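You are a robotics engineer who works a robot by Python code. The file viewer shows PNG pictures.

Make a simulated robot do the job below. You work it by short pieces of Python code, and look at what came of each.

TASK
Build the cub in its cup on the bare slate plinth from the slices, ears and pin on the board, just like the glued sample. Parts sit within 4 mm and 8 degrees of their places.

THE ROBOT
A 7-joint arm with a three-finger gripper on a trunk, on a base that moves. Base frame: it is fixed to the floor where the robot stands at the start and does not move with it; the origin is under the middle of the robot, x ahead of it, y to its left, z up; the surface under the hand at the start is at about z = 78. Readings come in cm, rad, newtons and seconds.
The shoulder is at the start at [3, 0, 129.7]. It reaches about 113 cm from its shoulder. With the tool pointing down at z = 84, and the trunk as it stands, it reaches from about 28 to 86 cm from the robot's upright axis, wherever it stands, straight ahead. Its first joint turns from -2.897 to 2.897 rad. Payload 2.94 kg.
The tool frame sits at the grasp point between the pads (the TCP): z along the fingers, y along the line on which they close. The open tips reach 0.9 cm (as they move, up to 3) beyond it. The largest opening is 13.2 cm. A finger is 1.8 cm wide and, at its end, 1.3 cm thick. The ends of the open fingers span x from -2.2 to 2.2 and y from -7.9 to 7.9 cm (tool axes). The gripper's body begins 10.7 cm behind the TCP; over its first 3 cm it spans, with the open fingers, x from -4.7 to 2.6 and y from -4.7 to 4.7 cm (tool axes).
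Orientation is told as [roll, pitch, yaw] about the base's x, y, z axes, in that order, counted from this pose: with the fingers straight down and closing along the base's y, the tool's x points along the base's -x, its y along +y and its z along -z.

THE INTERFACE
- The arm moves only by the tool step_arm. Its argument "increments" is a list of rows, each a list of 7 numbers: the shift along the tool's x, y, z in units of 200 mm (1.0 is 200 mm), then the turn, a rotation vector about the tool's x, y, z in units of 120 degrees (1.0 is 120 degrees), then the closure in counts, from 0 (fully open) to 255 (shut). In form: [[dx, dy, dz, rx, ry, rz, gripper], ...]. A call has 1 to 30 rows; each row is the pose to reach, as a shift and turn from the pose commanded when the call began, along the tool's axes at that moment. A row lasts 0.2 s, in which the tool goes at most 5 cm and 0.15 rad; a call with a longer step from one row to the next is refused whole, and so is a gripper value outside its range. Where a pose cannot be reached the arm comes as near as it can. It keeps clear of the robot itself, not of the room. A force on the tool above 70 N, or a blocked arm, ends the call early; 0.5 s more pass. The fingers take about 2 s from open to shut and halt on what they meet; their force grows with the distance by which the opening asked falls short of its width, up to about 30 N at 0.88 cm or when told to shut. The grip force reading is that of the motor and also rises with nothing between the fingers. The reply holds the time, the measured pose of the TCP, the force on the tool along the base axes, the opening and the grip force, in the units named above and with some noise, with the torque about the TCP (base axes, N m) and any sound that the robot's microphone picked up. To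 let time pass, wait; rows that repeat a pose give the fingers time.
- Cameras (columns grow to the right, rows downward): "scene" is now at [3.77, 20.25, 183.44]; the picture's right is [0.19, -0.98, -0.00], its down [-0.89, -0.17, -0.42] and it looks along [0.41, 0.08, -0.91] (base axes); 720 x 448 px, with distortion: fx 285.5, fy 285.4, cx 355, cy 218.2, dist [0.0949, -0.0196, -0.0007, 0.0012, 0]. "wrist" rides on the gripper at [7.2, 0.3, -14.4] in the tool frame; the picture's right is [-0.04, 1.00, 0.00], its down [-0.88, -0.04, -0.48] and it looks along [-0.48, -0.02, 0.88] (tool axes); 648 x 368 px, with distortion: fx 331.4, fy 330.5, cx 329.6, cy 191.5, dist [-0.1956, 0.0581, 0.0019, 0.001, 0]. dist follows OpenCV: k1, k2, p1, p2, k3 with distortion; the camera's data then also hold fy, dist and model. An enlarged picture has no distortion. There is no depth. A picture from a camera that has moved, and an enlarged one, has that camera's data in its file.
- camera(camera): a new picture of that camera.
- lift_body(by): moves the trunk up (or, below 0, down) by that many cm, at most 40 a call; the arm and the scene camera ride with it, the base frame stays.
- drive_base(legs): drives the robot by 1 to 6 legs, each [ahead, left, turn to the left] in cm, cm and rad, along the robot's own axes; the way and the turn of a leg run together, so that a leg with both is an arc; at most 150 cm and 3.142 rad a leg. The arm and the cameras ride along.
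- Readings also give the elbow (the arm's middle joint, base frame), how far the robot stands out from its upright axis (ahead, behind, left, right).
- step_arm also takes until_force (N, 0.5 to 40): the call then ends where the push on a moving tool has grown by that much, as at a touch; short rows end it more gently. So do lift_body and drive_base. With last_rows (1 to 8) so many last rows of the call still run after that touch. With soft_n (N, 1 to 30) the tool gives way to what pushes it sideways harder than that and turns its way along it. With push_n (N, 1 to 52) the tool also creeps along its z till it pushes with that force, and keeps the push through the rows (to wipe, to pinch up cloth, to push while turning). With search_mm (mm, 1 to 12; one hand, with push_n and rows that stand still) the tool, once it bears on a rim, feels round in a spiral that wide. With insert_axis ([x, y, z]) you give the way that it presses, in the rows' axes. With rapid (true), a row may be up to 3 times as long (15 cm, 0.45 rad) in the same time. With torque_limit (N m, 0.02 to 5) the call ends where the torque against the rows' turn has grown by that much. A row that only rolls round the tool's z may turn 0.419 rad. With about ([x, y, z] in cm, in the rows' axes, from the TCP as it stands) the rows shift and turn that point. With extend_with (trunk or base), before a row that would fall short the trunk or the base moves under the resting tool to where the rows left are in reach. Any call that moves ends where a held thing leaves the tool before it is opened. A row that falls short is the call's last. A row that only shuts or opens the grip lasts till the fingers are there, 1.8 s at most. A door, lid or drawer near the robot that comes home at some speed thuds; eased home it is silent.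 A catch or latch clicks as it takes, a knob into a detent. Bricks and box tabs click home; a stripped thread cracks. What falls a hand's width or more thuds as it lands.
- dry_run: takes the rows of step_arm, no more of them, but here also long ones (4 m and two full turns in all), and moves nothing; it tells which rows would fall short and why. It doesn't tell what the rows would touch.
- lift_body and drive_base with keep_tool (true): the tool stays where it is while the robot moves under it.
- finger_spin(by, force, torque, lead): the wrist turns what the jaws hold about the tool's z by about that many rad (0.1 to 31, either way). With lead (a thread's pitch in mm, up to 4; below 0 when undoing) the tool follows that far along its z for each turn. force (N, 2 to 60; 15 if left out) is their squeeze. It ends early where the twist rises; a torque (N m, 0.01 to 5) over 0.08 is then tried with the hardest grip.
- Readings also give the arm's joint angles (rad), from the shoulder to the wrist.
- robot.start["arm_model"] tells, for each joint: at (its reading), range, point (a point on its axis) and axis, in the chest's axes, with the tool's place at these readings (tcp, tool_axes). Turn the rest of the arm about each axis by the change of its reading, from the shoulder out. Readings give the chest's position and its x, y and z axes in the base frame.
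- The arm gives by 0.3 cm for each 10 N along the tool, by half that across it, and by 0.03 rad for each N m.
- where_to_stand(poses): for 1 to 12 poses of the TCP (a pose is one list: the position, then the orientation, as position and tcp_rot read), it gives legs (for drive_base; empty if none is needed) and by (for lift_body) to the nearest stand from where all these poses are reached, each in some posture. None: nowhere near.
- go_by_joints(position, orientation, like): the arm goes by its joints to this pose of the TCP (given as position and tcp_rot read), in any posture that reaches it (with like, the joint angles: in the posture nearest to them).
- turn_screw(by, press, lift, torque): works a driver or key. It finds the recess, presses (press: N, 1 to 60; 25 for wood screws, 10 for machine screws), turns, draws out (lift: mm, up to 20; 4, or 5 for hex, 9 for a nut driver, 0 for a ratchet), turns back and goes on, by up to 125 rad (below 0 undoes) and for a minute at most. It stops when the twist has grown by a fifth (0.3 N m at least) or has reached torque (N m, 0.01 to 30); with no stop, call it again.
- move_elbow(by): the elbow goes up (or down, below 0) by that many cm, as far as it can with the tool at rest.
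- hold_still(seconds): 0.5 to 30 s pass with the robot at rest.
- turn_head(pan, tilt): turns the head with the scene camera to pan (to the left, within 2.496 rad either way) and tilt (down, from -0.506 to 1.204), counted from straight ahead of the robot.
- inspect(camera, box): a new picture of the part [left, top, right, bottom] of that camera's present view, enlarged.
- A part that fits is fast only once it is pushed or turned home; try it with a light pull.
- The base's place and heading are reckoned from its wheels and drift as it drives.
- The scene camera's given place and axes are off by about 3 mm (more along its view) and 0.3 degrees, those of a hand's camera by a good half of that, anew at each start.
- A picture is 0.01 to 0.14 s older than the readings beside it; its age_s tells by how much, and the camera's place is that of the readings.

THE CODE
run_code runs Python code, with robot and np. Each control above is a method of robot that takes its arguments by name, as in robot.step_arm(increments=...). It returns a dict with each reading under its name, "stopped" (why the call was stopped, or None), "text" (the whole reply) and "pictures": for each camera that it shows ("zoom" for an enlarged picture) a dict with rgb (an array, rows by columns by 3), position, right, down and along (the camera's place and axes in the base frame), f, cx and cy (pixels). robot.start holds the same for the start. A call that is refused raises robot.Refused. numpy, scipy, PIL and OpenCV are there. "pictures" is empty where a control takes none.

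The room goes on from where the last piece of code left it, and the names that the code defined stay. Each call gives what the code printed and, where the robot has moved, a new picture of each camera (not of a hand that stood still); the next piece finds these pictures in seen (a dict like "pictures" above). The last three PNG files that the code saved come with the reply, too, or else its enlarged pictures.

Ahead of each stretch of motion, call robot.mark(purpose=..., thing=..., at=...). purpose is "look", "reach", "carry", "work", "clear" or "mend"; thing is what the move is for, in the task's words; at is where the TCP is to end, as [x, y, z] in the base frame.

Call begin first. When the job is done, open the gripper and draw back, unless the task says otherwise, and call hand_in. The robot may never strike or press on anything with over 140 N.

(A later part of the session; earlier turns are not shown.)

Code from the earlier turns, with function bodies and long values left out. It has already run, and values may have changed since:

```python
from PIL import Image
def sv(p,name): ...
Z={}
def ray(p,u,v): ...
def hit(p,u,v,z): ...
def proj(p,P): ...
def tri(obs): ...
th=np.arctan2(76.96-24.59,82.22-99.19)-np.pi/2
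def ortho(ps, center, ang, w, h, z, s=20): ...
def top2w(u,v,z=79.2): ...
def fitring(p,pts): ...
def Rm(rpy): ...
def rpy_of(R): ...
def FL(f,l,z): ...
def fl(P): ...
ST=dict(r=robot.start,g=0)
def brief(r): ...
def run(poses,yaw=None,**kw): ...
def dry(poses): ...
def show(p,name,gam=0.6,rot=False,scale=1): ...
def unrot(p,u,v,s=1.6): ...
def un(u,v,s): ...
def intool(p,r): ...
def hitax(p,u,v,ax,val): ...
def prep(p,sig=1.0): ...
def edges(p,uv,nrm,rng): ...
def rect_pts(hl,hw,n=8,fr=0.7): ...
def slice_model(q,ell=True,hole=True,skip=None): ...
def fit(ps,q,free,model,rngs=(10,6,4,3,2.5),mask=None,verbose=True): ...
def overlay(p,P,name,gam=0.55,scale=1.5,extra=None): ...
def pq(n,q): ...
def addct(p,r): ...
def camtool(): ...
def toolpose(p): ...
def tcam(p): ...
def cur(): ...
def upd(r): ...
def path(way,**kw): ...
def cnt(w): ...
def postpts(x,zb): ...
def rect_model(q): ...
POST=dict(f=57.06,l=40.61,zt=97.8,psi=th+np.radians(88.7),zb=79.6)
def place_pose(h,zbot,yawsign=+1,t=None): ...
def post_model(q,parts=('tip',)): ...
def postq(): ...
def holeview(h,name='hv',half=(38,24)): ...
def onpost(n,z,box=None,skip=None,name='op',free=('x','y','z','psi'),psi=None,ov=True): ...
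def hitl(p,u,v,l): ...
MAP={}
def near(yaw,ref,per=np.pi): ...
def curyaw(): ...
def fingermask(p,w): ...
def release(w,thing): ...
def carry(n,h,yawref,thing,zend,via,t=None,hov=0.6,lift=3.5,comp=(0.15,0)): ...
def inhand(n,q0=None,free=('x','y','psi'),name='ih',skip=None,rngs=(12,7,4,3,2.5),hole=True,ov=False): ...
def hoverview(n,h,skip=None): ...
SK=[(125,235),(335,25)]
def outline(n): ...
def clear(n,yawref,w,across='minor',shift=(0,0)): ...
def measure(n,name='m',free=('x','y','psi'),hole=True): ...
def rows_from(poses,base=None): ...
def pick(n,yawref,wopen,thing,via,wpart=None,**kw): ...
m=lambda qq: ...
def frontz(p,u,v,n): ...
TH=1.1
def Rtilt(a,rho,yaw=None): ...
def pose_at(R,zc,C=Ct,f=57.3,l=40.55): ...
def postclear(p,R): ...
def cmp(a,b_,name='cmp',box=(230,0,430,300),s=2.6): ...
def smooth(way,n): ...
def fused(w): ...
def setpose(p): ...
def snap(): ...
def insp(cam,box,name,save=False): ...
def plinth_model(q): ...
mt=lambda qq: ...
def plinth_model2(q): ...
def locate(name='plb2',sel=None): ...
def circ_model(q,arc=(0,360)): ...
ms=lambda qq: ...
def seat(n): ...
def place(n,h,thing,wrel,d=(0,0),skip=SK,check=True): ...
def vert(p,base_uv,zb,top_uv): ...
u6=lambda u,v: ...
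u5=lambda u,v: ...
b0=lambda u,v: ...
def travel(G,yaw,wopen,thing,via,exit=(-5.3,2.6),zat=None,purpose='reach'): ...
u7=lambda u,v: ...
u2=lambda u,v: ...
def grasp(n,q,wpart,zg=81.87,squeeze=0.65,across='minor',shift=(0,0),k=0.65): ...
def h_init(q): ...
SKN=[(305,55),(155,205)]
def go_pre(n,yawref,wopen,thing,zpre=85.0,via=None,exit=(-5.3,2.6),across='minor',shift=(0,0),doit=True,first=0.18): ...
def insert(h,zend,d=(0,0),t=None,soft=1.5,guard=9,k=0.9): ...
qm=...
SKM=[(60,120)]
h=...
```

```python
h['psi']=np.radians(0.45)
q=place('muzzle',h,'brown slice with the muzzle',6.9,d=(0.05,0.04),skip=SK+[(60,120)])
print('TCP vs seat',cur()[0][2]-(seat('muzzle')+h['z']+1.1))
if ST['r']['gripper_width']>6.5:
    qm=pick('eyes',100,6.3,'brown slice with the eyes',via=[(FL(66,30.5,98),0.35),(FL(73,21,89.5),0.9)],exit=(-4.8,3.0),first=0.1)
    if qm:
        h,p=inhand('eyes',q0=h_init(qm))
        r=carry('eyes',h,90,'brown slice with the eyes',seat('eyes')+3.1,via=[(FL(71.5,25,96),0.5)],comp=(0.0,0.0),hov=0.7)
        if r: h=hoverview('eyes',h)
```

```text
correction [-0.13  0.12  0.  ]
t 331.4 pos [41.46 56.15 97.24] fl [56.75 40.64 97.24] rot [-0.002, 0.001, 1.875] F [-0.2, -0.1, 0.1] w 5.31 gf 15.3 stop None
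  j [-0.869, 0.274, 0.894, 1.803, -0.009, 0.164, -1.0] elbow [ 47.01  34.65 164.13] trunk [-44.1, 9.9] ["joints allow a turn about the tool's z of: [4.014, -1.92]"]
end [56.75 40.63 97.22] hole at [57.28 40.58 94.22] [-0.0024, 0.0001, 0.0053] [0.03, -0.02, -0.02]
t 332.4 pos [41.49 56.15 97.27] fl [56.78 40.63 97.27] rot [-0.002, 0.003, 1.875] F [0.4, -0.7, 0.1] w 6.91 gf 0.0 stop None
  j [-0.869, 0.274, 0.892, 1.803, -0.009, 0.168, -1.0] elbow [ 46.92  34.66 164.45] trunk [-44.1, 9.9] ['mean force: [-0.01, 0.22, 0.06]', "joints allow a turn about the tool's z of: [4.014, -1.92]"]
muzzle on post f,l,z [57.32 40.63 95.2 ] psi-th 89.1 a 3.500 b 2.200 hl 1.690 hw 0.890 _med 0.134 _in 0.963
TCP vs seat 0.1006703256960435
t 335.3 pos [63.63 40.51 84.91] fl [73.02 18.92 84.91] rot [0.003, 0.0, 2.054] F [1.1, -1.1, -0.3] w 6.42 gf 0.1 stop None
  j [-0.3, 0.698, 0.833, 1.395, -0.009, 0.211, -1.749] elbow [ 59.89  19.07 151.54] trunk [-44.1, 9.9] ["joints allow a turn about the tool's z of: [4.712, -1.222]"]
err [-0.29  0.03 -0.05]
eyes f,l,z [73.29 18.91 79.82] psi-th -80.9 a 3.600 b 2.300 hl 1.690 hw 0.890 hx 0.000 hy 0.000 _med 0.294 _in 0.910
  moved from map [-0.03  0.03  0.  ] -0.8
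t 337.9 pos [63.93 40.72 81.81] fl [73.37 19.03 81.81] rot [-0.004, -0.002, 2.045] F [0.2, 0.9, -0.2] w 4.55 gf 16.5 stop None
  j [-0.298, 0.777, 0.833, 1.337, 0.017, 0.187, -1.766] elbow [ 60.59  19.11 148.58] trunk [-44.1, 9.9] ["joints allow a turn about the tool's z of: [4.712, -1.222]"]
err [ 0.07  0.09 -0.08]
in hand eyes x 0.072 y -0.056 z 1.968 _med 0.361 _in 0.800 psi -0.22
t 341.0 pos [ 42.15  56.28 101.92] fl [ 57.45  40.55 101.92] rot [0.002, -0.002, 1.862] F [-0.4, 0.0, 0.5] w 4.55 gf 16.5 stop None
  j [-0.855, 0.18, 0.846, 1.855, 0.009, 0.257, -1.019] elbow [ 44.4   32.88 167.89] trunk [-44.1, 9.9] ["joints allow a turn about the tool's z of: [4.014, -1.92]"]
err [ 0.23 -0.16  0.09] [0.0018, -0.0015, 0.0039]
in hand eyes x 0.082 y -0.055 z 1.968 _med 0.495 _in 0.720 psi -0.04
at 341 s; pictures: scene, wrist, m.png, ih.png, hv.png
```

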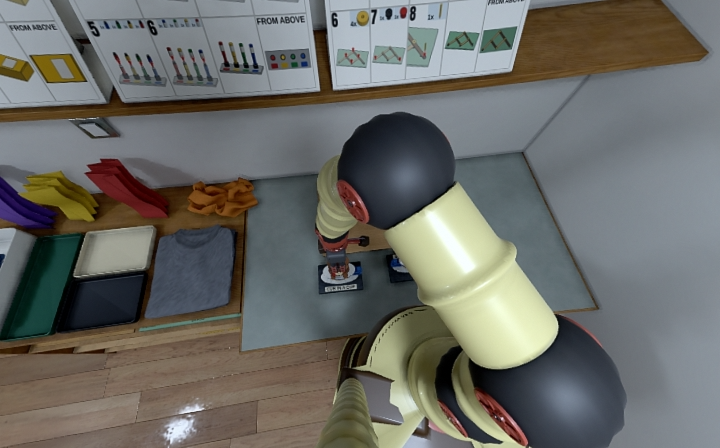

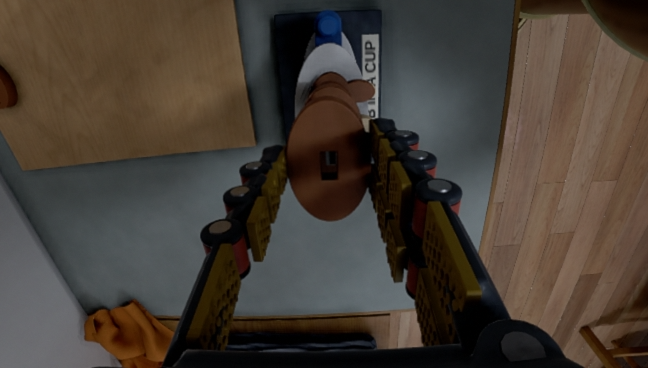

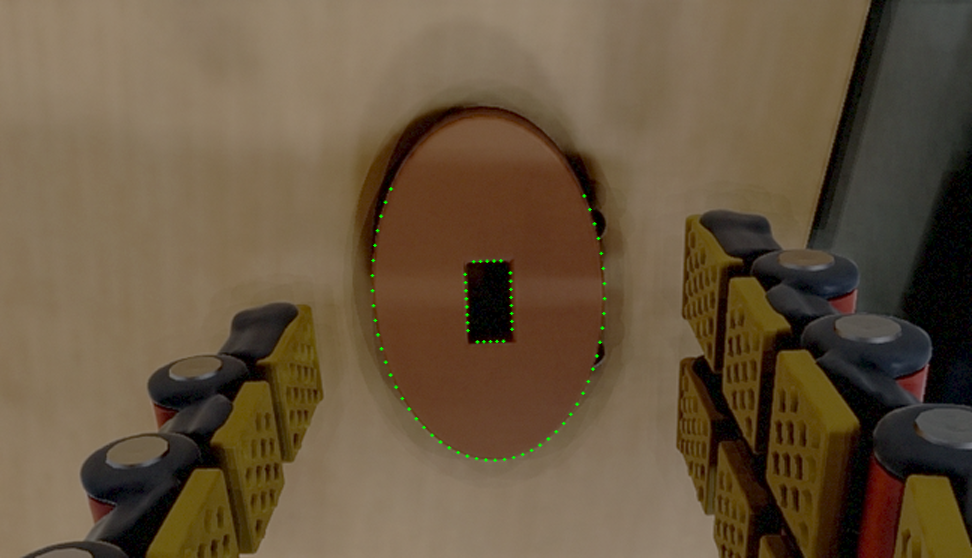

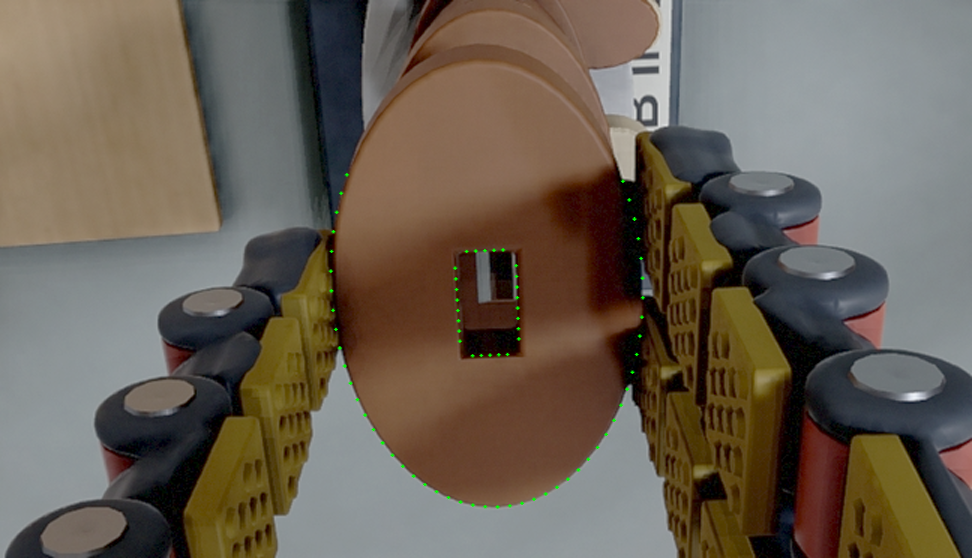

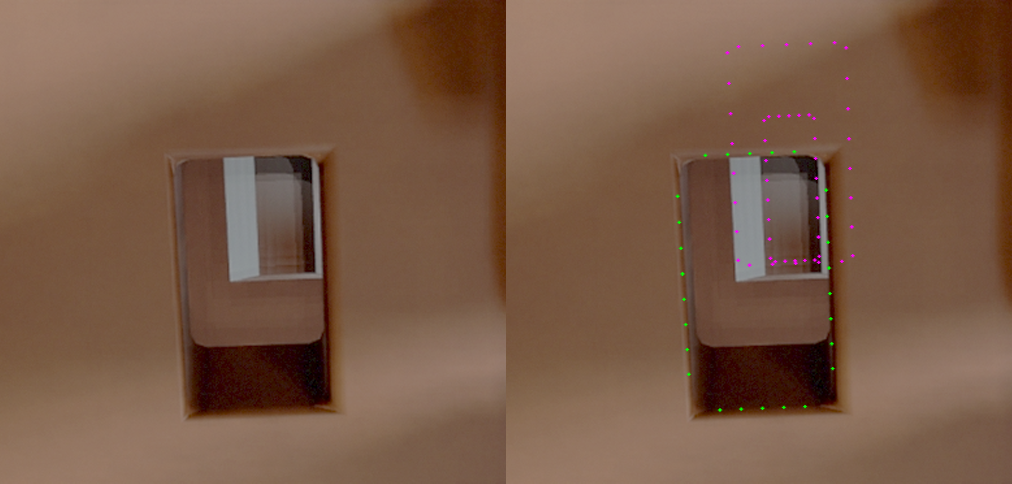

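```python
q=place('eyes',h,'brown slice with the eyes',6.1,d=(0.01,0.07),skip=SK+[(60,120)])
print('TCP vs seat',cur()[0][2]-(seat('eyes')+h['z']+1.1))
if ST['r']['gripper_width']>5.8:
    qm=pick('brM',1,6.0,'plain brown brow slice',via=[(FL(68,28,99),0.2),(FL(75.5,6,90.5),0.75)],exit=(-4.8,3.0),first=0.1)
    if qm:
        h,p=inhand('brM',q0=h_init(qm))
        r=carry('brM',h,90,'plain brown brow slice',seat('brM')+3.1,via=[(FL(74.5,15,96),0.5)],comp=(0.0,0.0),hov=0.7)
        if r: h=hoverview('brM',h)
```

```text
correction [-0.22  0.24  0.  ]
t 343.8 pos [41.88 56.32 98.41] fl [57.2  40.67 98.41] rot [0.002, 0.0, 1.853] F [-0.7, -0.7, 0.3] w 4.55 gf 15.6 stop None
  j [-0.86, 0.253, 0.881, 1.808, 0.007, 0.195, -1.004] elbow [ 46.3   34.12 164.86] trunk [-44.1, 9.9] ["joints allow a turn about the tool's z of: [3.84, -1.92]"]
end [57.23 40.7  98.38] hole at [57.28 40.62 95.32] [0.0012, -0.0014, -0.009] [0.02, 0.01, 0.03]
t 344.8 pos [41.77 56.36 98.21] fl [57.11 40.74 98.21] rot [-0.002, 0.0, 1.852] F [0.5, 0.1, 0.7] w 6.16 gf 0.0 stop None
  j [-0.864, 0.253, 0.883, 1.812, -0.005, 0.188, -0.99] elbow [ 46.3   34.12 164.86] trunk [-44.1, 9.9] ['mean force: [-0.03, -0.08, 1.24]', "joints allow a turn about the tool's z of: [3.84, -1.92]"]
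eyes on post f,l,z [57.21 40.56 96.3 ] psi-th 87.7 a 3.600 b 2.300 hl 1.690 hw 0.890 _med 0.125 _in 0.926
TCP vs seat -0.09612095967281675
t 349.0 pos [71.42 17.59 85.12] fl [73.36 -5.28 85.12] rot [-0.002, 0.004, 0.339] F [-0.5, 0.4, 0.0] w 5.98 gf 0.0 stop None
  j [0.141, 0.792, 0.749, 1.267, -0.012, 0.33, -0.475] elbow [ 57.1    2.62 149.9 ] trunk [-44.1, 9.9] ["joints allow a turn about the tool's z of: [3.491, -2.443]"]
err [ 0.22 -0.02  0.06]
brM f,l,z [73.2  -5.17 79.82] psi-th 0.7 a 3.400 b 2.200 hl 1.690 hw 0.890 hx 0.000 hy 0.000 _med 0.315 _in 0.756
  moved from map [0.01 0.11 0.  ] -0.6
t 352.0 pos [71.26 17.75 81.99] fl [73.26 -5.08 81.99] rot [-0.001, -0.002, 0.328] F [-0.2, -0.1, -0.5] w 4.33 gf 17.5 stop None
  j [0.141, 0.862, 0.75, 1.22, 0.005, 0.304, -0.476] elbow [ 57.67   2.76 147.41] trunk [-44.1, 9.9] ["joints allow a turn about the tool's z of: [3.491, -2.443]"]
err [ 0.07 -0.01  0.05]
in hand brM x 0.134 y -0.061 z 2.095 _med 0.231 _in 0.813 psi -0.15
t 356.2 pos [ 41.76  56.45 102.03] fl [ 57.13  40.83 102.03] rot [0.003, 0.0, 1.855] F [0.1, -0.4, 0.4] w 4.33 gf 17.6 stop None
  j [-0.866, 0.176, 0.846, 1.857, 0.009, 0.26, -1.002] elbow [ 44.3   32.97 167.7 ] trunk [-44.1, 9.9] ["joints allow a turn about the tool's z of: [4.014, -1.92]"]
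err [-0.09  0.05  0.06] [0.0028, -0.0006, -0.0034]
in hand brM x 0.145 y -0.057 z 2.095 _med 0.259 _in 0.907 psi 0.03
at 356 s; pictures: scene, wrist, m.png, ih.png, hv.png
```

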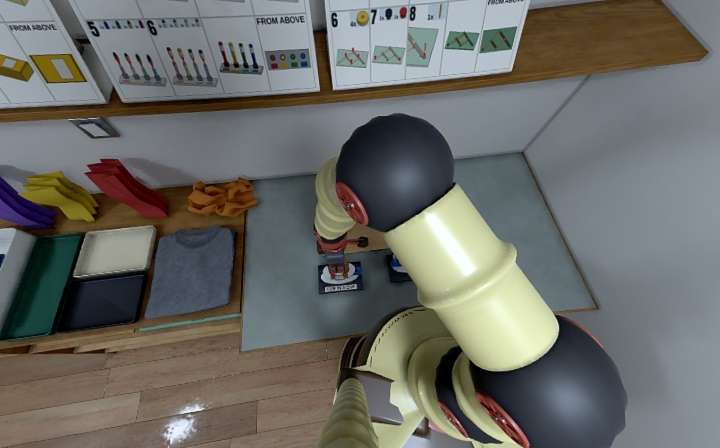

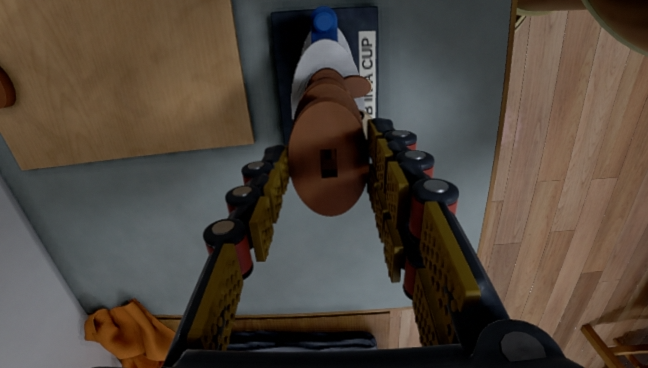

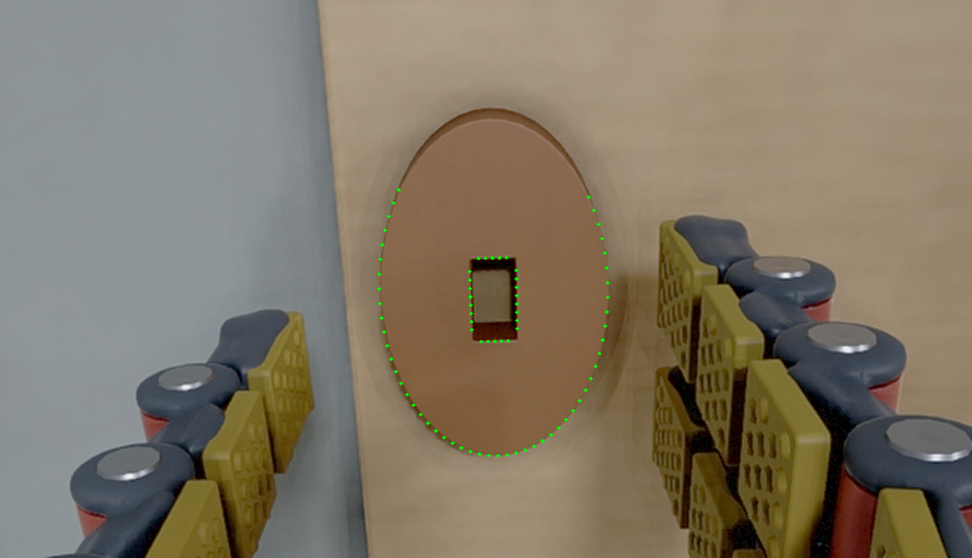

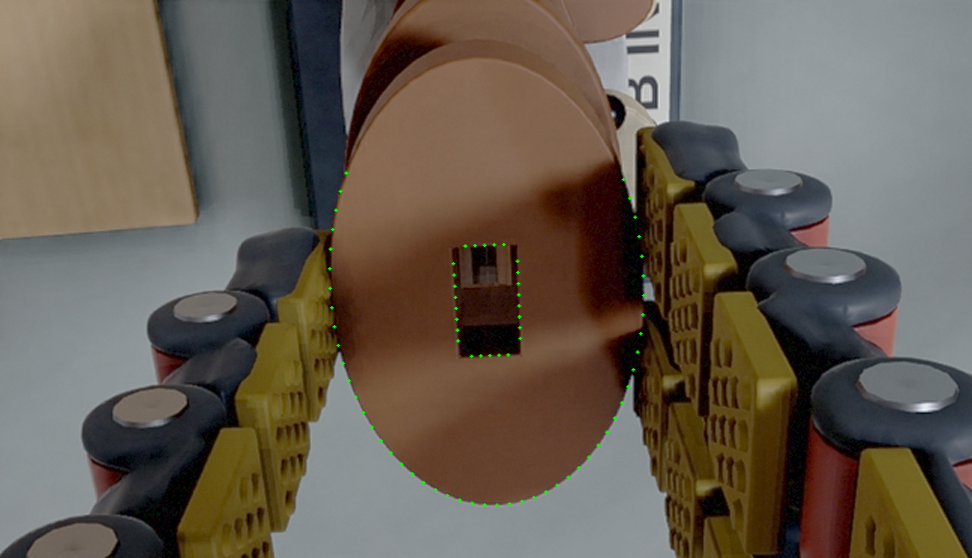

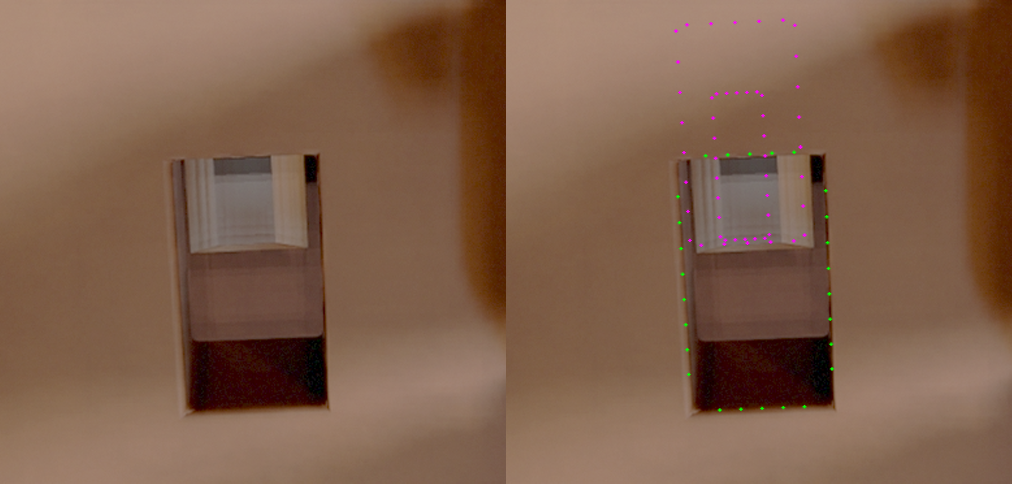

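```python
q=place('brM',h,'plain brown brow slice',5.9,d=(-0.045,0.02),skip=SK)
print('TCP vs seat',cur()[0][2]-(seat('brM')+h['z']+1.1)); qbrM=q
def crown_model(q,skip=None,slots=True,ell=True):
    Ps=[];Ts=[]
    if ell: a,b_=slice_model(q,hole=False,skip=skip); Ps.append(a);Ts.append(b_)
    if slots:
        for s in (-1,1):
            a,b_=slice_model(dict(q,hx=s*q['sx'],hy=q.get('sy',0)),ell=False); Ps.append(a);Ts.append(b_)
    return np.vstack(Ps),np.vstack(Ts)
qc0=dict(MAP['crown'],hl=0.9,hw=0.55,sx=1.75,sy=0.0,z=80.3)
ims=[]
for nm in ('crown1','crown2','crown3'):
    p=Z[nm]; q=fit([p],qc0,['x','y','psi'],lambda qq:crown_model(qq,ell=False),rngs=(14,9,5,3)); q=fit([p],q,['x','y','psi','sx','hl','hw'],lambda qq:crown_model(qq,ell=False),rngs=(4,3,2.5)); pq(nm,q); print(q['sx'])
    ims.append(overlay(p,crown_model(q)[0],None,scale=1.0,extra=slice_model(dict(q,z=78.7),hole=False)[0]))
Image.fromarray(np.vstack(ims)).save('crowns.png')
```

```text
correction [ 0.05 -0.02  0.  ]
t 358.7 pos [41.91 56.5  99.54] fl [57.29 40.83 99.54] rot [-0.005, 0.002, 1.864] F [-0.3, 0.2, 0.5] w 4.33 gf 17.3 stop None
  j [-0.866, 0.225, 0.873, 1.826, -0.016, 0.211, -0.988] elbow [ 45.4   33.84 166.44] trunk [-44.1, 9.9] ["joints allow a turn about the tool's z of: [4.014, -1.92]"]
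end [57.32 40.78 99.49] hole at [57.39 40.63 96.3 ] [-0.0055, 0.0016, 0.0025] [-0.03, 0.03, 0.0]
t 360.1 pos [41.86 56.51 99.51] fl [57.24 40.85 99.51] rot [-0.003, 0.002, 1.864] F [-0.4, -0.3, 0.0] w 5.86 gf 0.0 stop None
  j [-0.867, 0.225, 0.873, 1.826, -0.016, 0.211, -0.986] elbow [ 45.51  33.89 165.83] trunk [-44.1, 9.9] ['mean force: [-0.01, -0.4, 0.24]', "joints allow a turn about the tool's z of: [4.014, -1.92]"]
brM on post f,l,z [57.35 40.62 97.37] psi-th 88.4 a 3.400 b 2.200 hl 1.690 hw 0.890 _med 0.148 _in 0.949
TCP vs seat -0.08864114484187269
crown1 f,l,z [98.92 34.79 80.3 ] psi-th -93.6 a 2.900 b 1.900 hl 0.851 hw 0.559 hx 0.000 hy 0.000 _med 0.055 _in 1.000
1.7434352677551583
crown2 f,l,z [98.74 35.08 80.3 ] psi-th -93.7 a 2.900 b 1.900 hl 0.860 hw 0.564 hx 0.000 hy 0.000 _med 0.068 _in 1.000
1.741349813032291
crown3 f,l,z [98.72 35.1  80.3 ] psi-th -93.7 a 2.900 b 1.900 hl 0.857 hw 0.554 hx 0.000 hy 0.000 _med 0.059 _in 1.000
1.7448825099307517
at 360 s; pictures: scene, wrist, op.png, crowns.png
```

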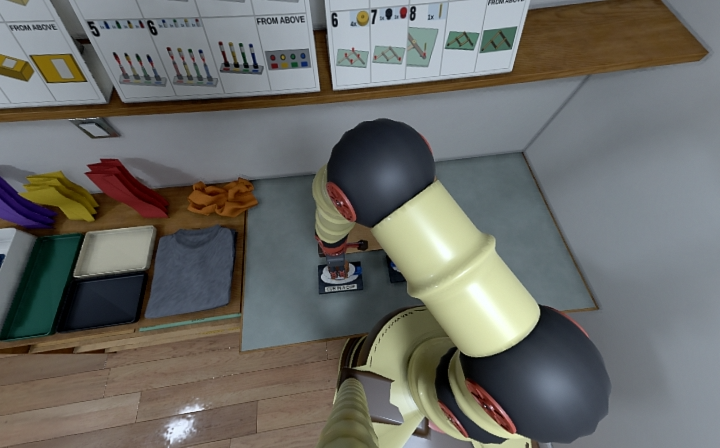

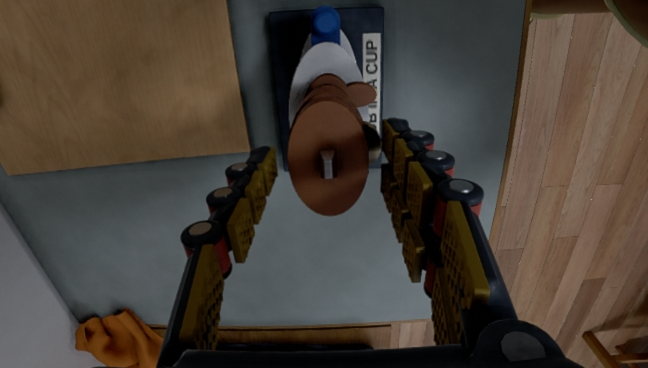

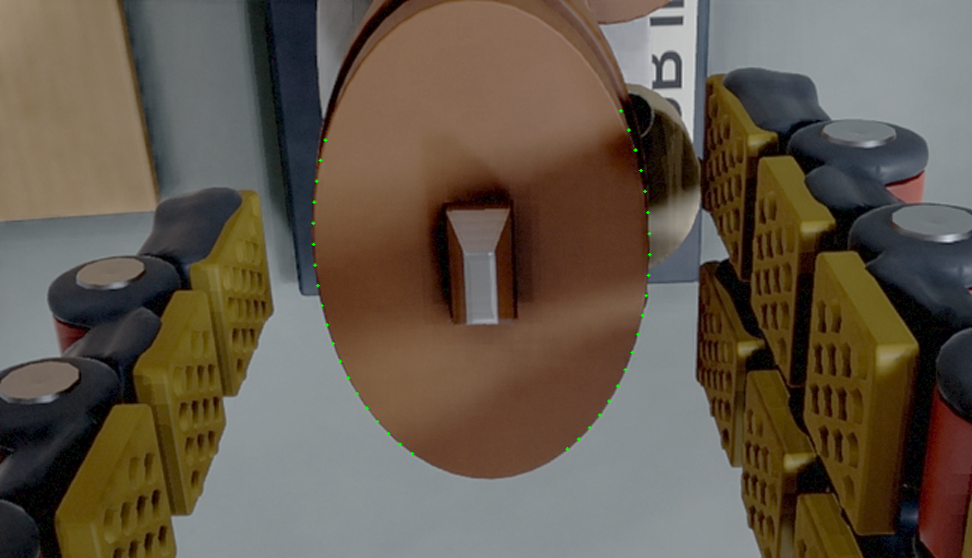

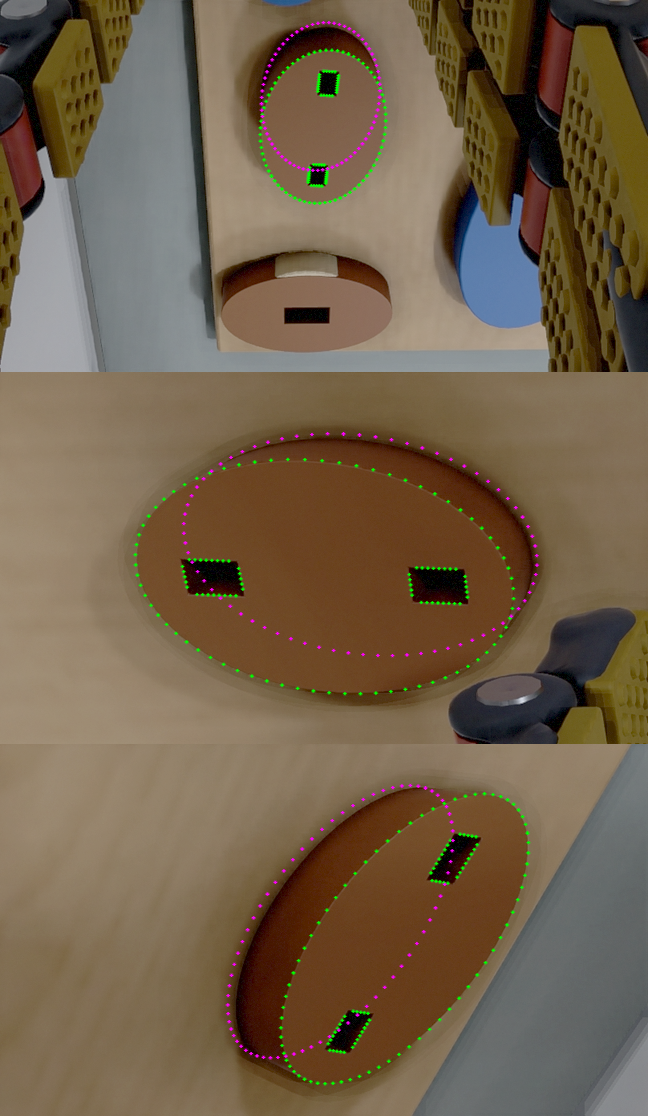

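```python
c=FL(98.88,35.0,80.1); MAP['crown'].update(x=c[0],y=c[1],z=80.1,psi=th-np.radians(93.7),hl=0.86,hw=0.56,sx=1.75,sy=0.0)
r=go_pre('crown',86,5.4,'brown crown slice',via=[(FL(68,37,99.5),0.3),(FL(80,35.5,92.5),0.6),(FL(93,35,87.5),0.95)],exit=(-1.5,3.0),first=0.1,zpre=85.3)
p=insp('wrist',[265,80,395,200],'m'); q=dict(MAP['crown'])
mc=lambda qq:crown_model(qq,skip=[(305,55)])
qm=fit([p],q,['x','y','psi'],mc,rngs=(14,9,5,3,2.5)); pq('crown',qm); overlay(p,mc(qm)[0],'m')
pq('z free',fit([p],qm,['x','y','z','psi'],mc,rngs=(4,3,2.5)))
```

```text
t 363.6 pos [83.4  63.7  85.42] fl [98.97 34.89 85.42] rot [0.004, 0.0, 1.816] F [-0.7, 0.7, -0.3] w 5.44 gf 0.0 stop None
  j [-0.511, 1.309, 0.337, 0.663, 0.003, 0.826, -1.312] elbow [ 65.6   28.27 137.53] trunk [-44.1, 9.9] ["joints allow a turn about the tool's z of: [4.189, -1.571]"]
err [ 0.06 -0.14  0.1 ]
crown f,l,z [99.   34.99 80.1 ] psi-th -93.8 a 2.900 b 1.900 hl 0.860 hw 0.560 hx 0.000 hy 0.000 _med 0.260 _in 0.990
z free f,l,z [98.99 34.98 80.13] psi-th -93.8 a 2.900 b 1.900 hl 0.860 hw 0.560 hx 0.000 hy 0.000 _med 0.273 _in 0.990
at 364 s; pictures: scene, wrist, m.png
```

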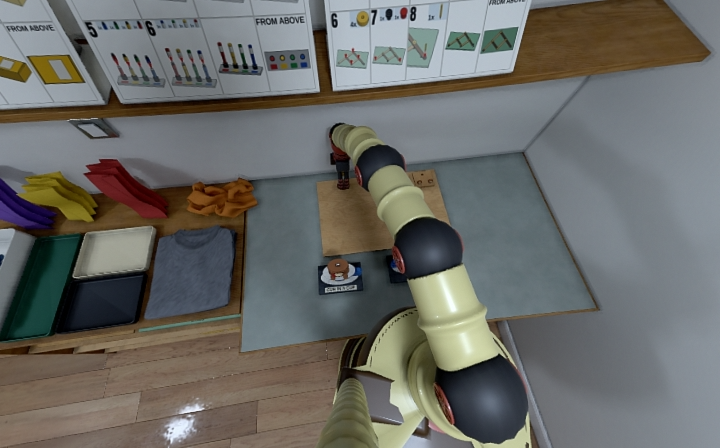

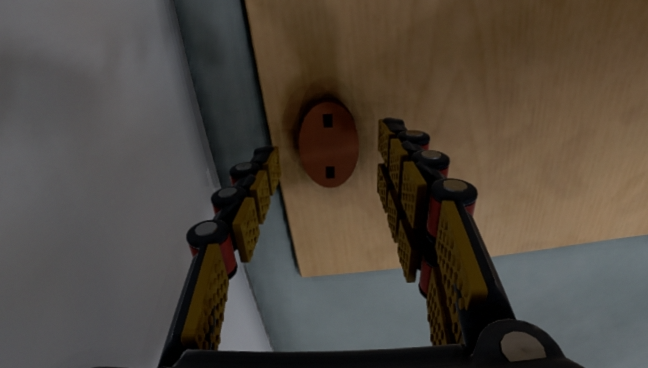

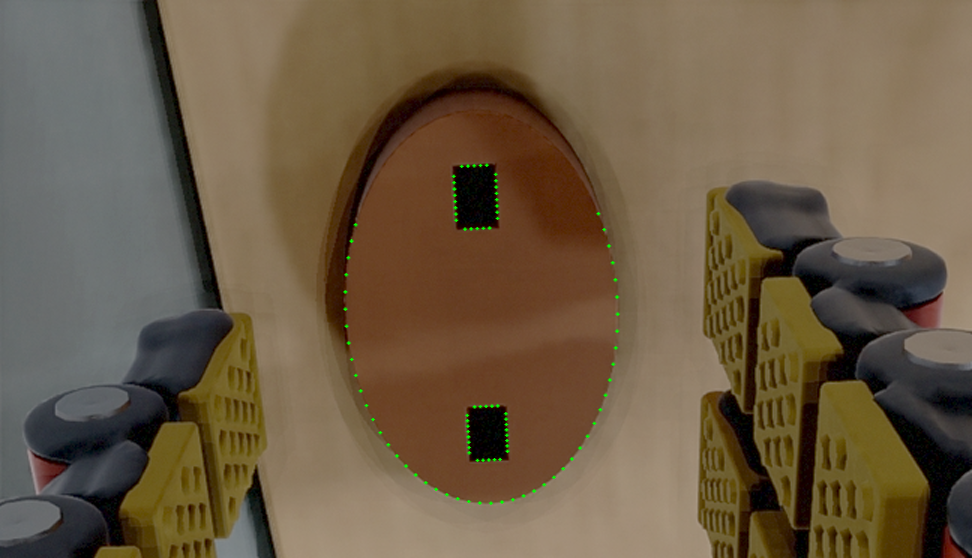

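```python
def crownhand(q0):
    p=tcam(insp('wrist',[275,100,385,225],'ih'))
    q=fit([p],q0,['x','y','psi'],mc,rngs=(10,6,4,3,2.5)); print('crown in hand',{k:round(float(q[k]),3) for k in ('x','y','z','psi','_med','_in')}); overlay(p,mc(q)[0],'ih'); return q
if grasp('crown',qm,3.8,zg=81.92):
    P,R=cur(); T=R.T@(np.array([qm['x'],qm['y'],80.1])-P)
    h=crownhand(dict(a=2.9,b=1.9,hl=.86,hw=.56,sx=1.75,x=T[0],y=-0.05,z=T[2],psi=0.))
    r=carry('crown',h,90,'brown crown slice',97.4+3.2,via=[(FL(85,37,91.5),0.3)],t=1.4,comp=(0.1,0.0),hov=0.65)
    if r:
        h=crownhand(h); dd=locate(sel=np.r_[0:8,17:25,40:55])
```

```text
t 366.3 pos [83.39 63.75 81.89] fl [98.98 34.94 81.89] rot [-0.004, 0.001, 1.816] F [0.2, 0.2, -0.3] w 3.76 gf 15.3 stop None
  j [-0.513, 1.401, 0.311, 0.602, -0.002, 0.817, -1.306] elbow [ 65.55  28.32 134.05] trunk [-44.1, 9.9] ["joints allow a turn about the tool's z of: [4.189, -1.571]"]
err [ 0.01 -0.12 -0.08]
crown in hand {'x': -0.09, 'y': -0.066, 'z': 1.742, 'psi': -0.002, '_med': 0.328, '_in': 0.921}
t 369.7 pos [ 41.83  56.13 102.05] fl [ 57.1   40.5  102.05] rot [-0.004, -0.005, 1.859] F [0.7, 0.3, 0.8] w 3.76 gf 15.6 stop None
  j [-0.857, 0.162, 0.86, 1.859, 0.01, 0.25, -1.019] elbow [ 44.27  32.62 167.99] trunk [-44.1, 9.9] ["joints allow a turn about the tool's z of: [4.014, -1.92]"]
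err [-0.11 -0.03  0.19] [-0.0043, -0.0053, 0.0004]
crown in hand {'x': -0.082, 'y': -0.063, 'z': 1.742, 'psi': -0.001, '_med': 0.286, '_in': 0.93}
post by plinth [57.27 40.71] d -0.0092067169063057 0.09758692343327624 0.07679010711916143 1.0
at 370 s; pictures: scene, wrist, ih.png, plb2.png
```

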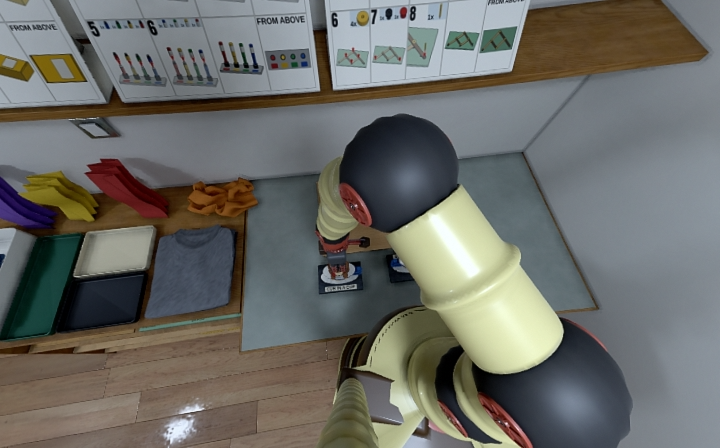

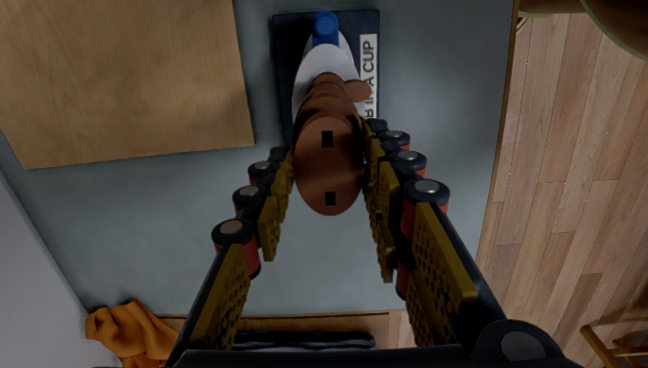

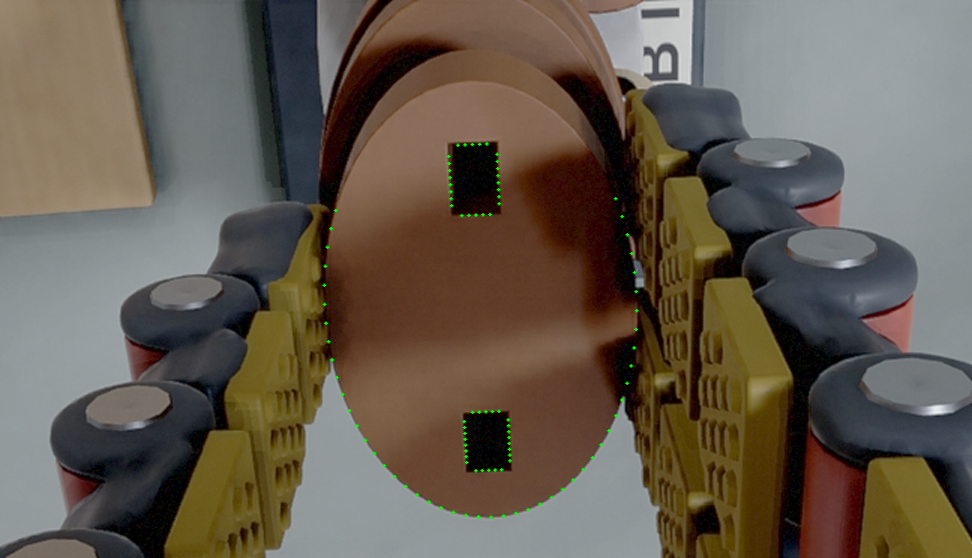

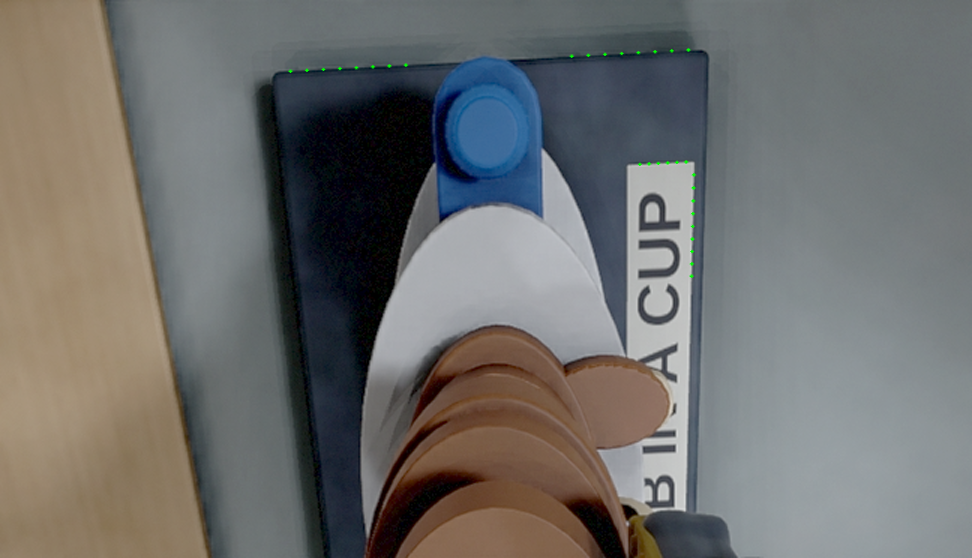

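```python
zend=97.4+h['z']+1.4-0.2
P,R=cur(); g=ST['g']; yaw=POST['psi']+h['psi']; Rt_=Rm([0,0,yaw]); T=FL(POST['f'],POST['l']+0.07,0)-Rt_@[h['x'],h['y'],0]; print('corr',fl(np.r_[(T-P)[:2],0])); T=P+0.85*(T-P)
zs=[P[2]-0.2,P[2]-0.5,P[2]-0.75]+list(np.arange(P[2]-0.92,zend-0.05,-0.12))
r=run([(np.r_[T[:2],z],Rt_,g) for z in zs],yaw,until_force=4,soft_n=1.5); P,R=cur(); print('underside at',fl(P+R@[h['x'],h['y'],h['z']+1.4]))
h2=crownhand(h)
```

```text
corr [0.12 0.11 0.  ]
t 372.4 pos [ 41.96  56.3  100.65] fl [ 57.27  40.62 100.65] rot [0.001, 0.005, 1.859] F [-0.9, 0.7, -0.2] w 3.76 gf 15.8 stop stopped in row 10: the force on the tool changed by as much as was asked; the commanded pose now lies on the row's line, as far along as the tool got
  j [-0.859, 0.199, 0.871, 1.833, -0.009, 0.237, -0.997] elbow [ 44.89  33.15 166.71] trunk [-44.1, 9.9] ["joints allow a turn about the tool's z of: [4.014, -1.92]", "stopped in row 10: the force on the tool changed by as much as was asked; the commanded pose now lies on the row's line, as far along as the tool got"]
underside at [57.36 40.63 97.49]
crown in hand {'x': -0.081, 'y': -0.062, 'z': 1.742, 'psi': -0.001, '_med': 0.356, '_in': 0.89}
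at 372 s; pictures: scene, wrist, ih.png
```

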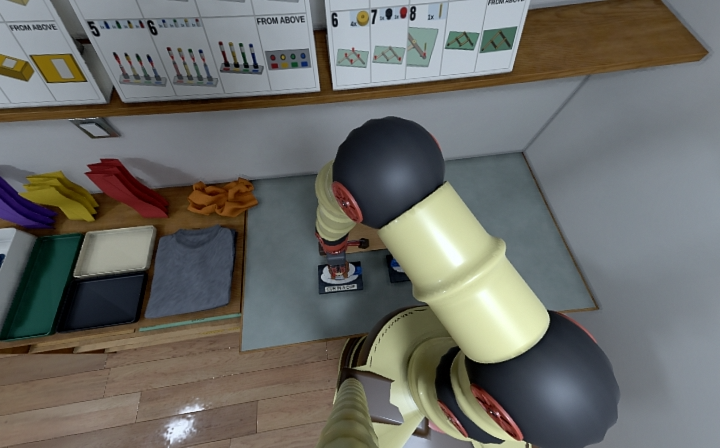

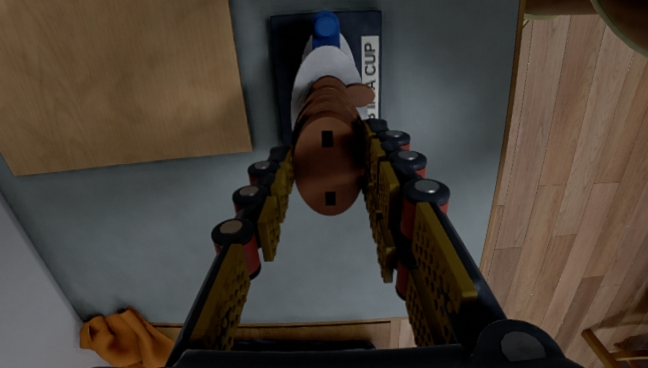

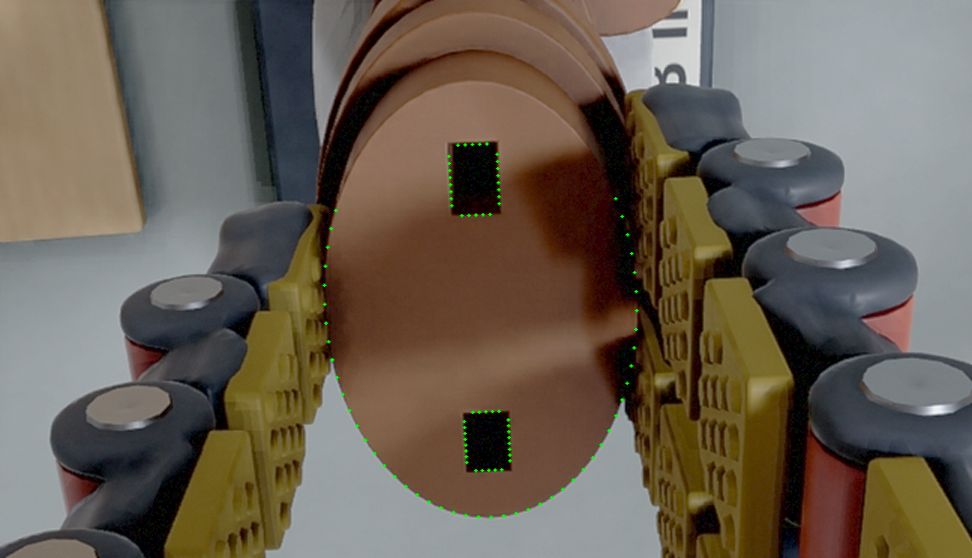

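```python
release(5.2,'brown crown slice')
p=insp('wrist',[275,100,385,225],'cr')
c=FL(57.33,40.62,98.85); qcr=dict(a=2.9,b=1.9,hl=.86,hw=.56,sx=1.75,x=c[0],y=c[1],z=98.85,psi=POST['psi'])
mcw=lambda qq:crown_model(qq,skip=[(125,235)])
qcr=fit([p],qcr,['x','y','psi'],mcw,rngs=(10,6,4,3,2.5)); pq('crown on head',qcr); pq('z free',fit([p],qcr,['x','y','z','psi'],mcw,rngs=(3,2.5))); overlay(p,mcw(qcr)[0],'cr')
show(Z['ears2'],'ears2',gam=0.5,scale=2.0)
show(insp('scene',[408,170,440,194],'ears3'),'ears3',gam=0.6,scale=1.5)
```

```text
t 373.4 pos [ 42.04  56.23 100.38] fl [ 57.33  40.53 100.38] rot [0.001, 0.005, 1.859] F [-0.7, 0.0, -0.6] w 5.22 gf 0.0 stop None
  j [-0.859, 0.201, 0.871, 1.831, -0.009, 0.237, -0.997] elbow [ 44.94  33.16 166.66] trunk [-44.1, 9.9] ['mean force: [-0.53, 0.41, 0.14]', "joints allow a turn about the tool's z of: [4.014, -1.92]"]
crown on head f,l,z [57.37 40.53 98.85] psi-th 88.6 a 2.900 b 1.900 hl 0.860 hw 0.560 _med 0.358 _in 0.951
z free f,l,z [57.37 40.55 98.82] psi-th 88.6 a 2.900 b 1.900 hl 0.860 hw 0.560 _med 0.224 _in 0.951
at 373 s; pictures: scene, wrist, cr.png, ears2.png, ears3.png
```

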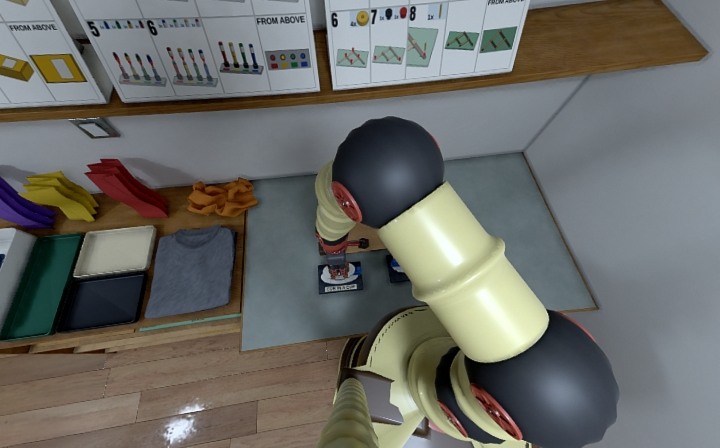

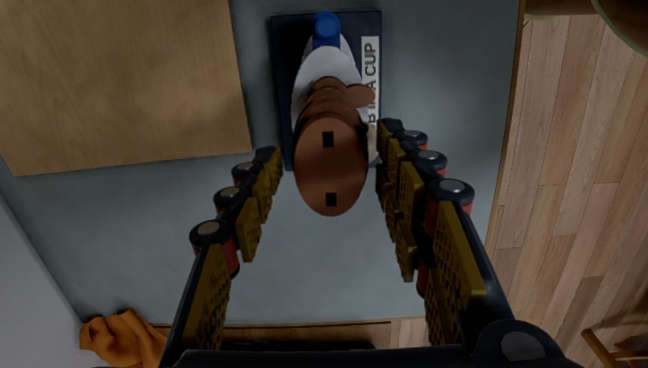

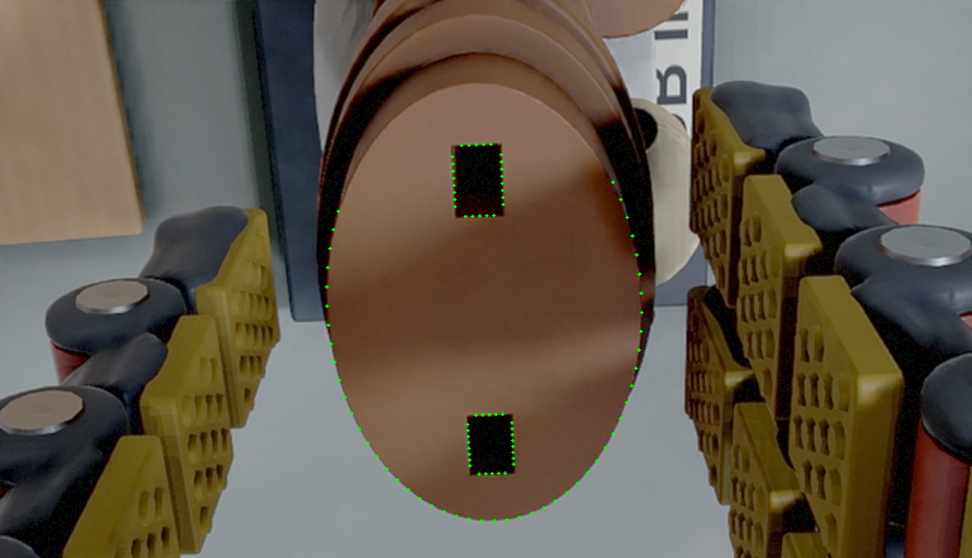

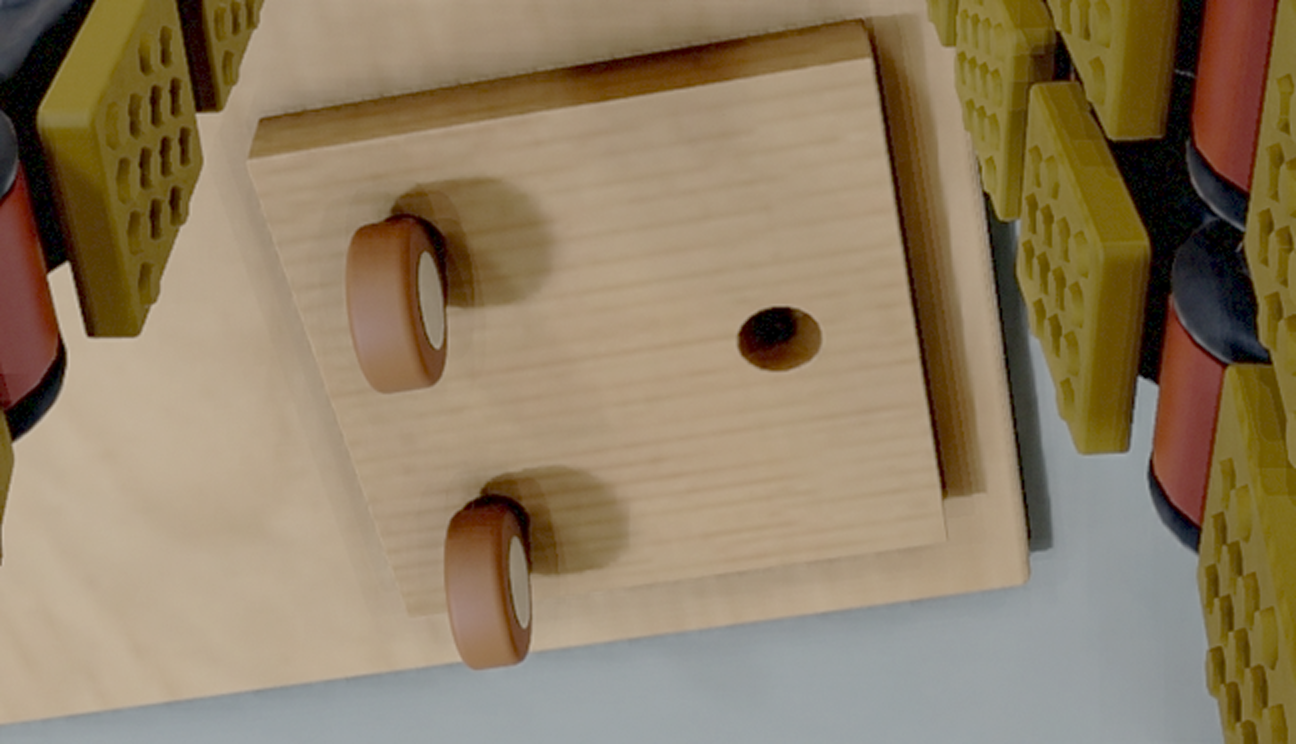

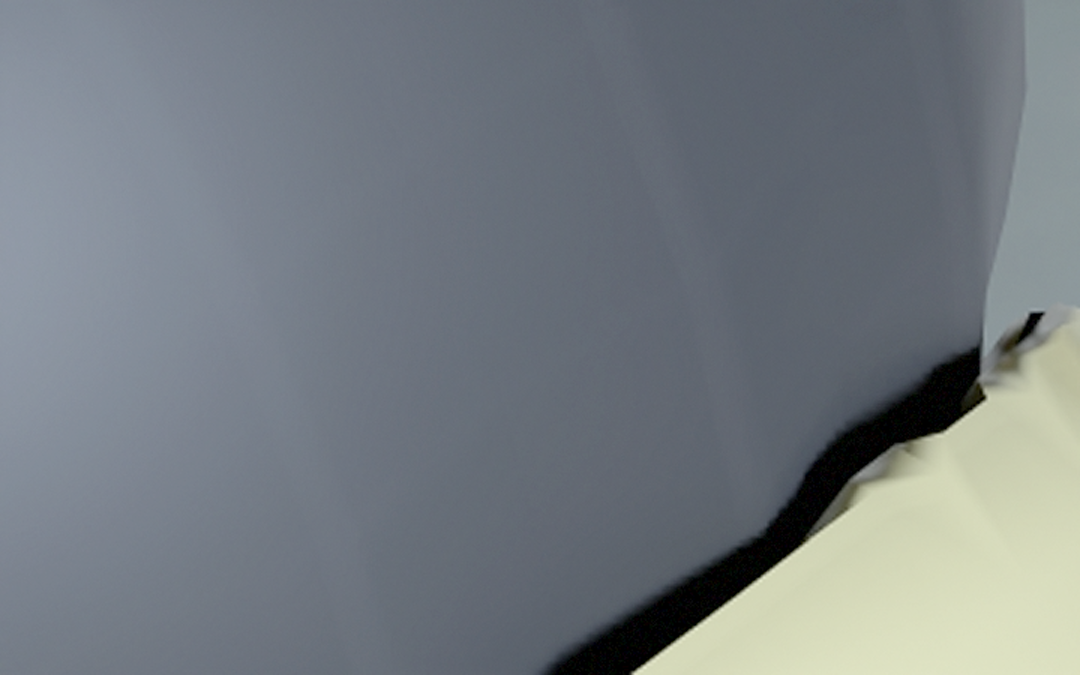

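```python
e2=Z['ears2']; print('earL',fl(hit(e2,*u2(397,305),80.82)),'earR',fl(hit(e2,*u2(488,583),80.82)),'pin hole',fl(hit(e2,*u2(780,339),79.68)))
SL=dict(L=fl(np.array([qcr['x'],qcr['y'],98.83])+1.75*np.array([np.cos(qcr['psi']),np.sin(qcr['psi']),0])),R=fl(np.array([qcr['x'],qcr['y'],98.83])-1.75*np.array([np.cos(qcr['psi']),np.sin(qcr['psi']),0]))); print(SL)
r=travel(FL(95.56,0.84,85.9),th+np.pi/2,2.6,'left ear',via=[(FL(68,30,101),0.35),(FL(80,17,93.5),0.6),(FL(92,4,88),0.95)],exit=(-1.5,3.0),zat=83.45)
pe1=insp('wrist',[285,70,375,170],'e1'); show(pe1,'e1',gam=0.5,scale=2.0)
```

```text
earL [95.39  0.95 80.82] earR [95.45 -4.07 80.82] pin hole [100.01  -1.48  79.68]
{'L': array([57.41, 42.28, 98.83]), 'R': array([57.33, 38.78, 98.83])}
t 377.5 pos [90.58 30.09 85.84] fl [95.44  0.7  85.84] rot [-0.002, -0.002, 1.879] F [0.0, 0.0, -0.8] w 2.54 gf 0.0 stop None
  j [-0.059, 1.203, 0.417, 0.764, 0.007, 0.745, -1.831] elbow [ 64.33   8.72 140.7 ] trunk [-44.1, 9.9] ["joints allow a turn about the tool's z of: [4.712, -1.047]"]
err [-0.14 -0.13 -0.01]
at 377 s; pictures: scene, wrist, e1.png
```

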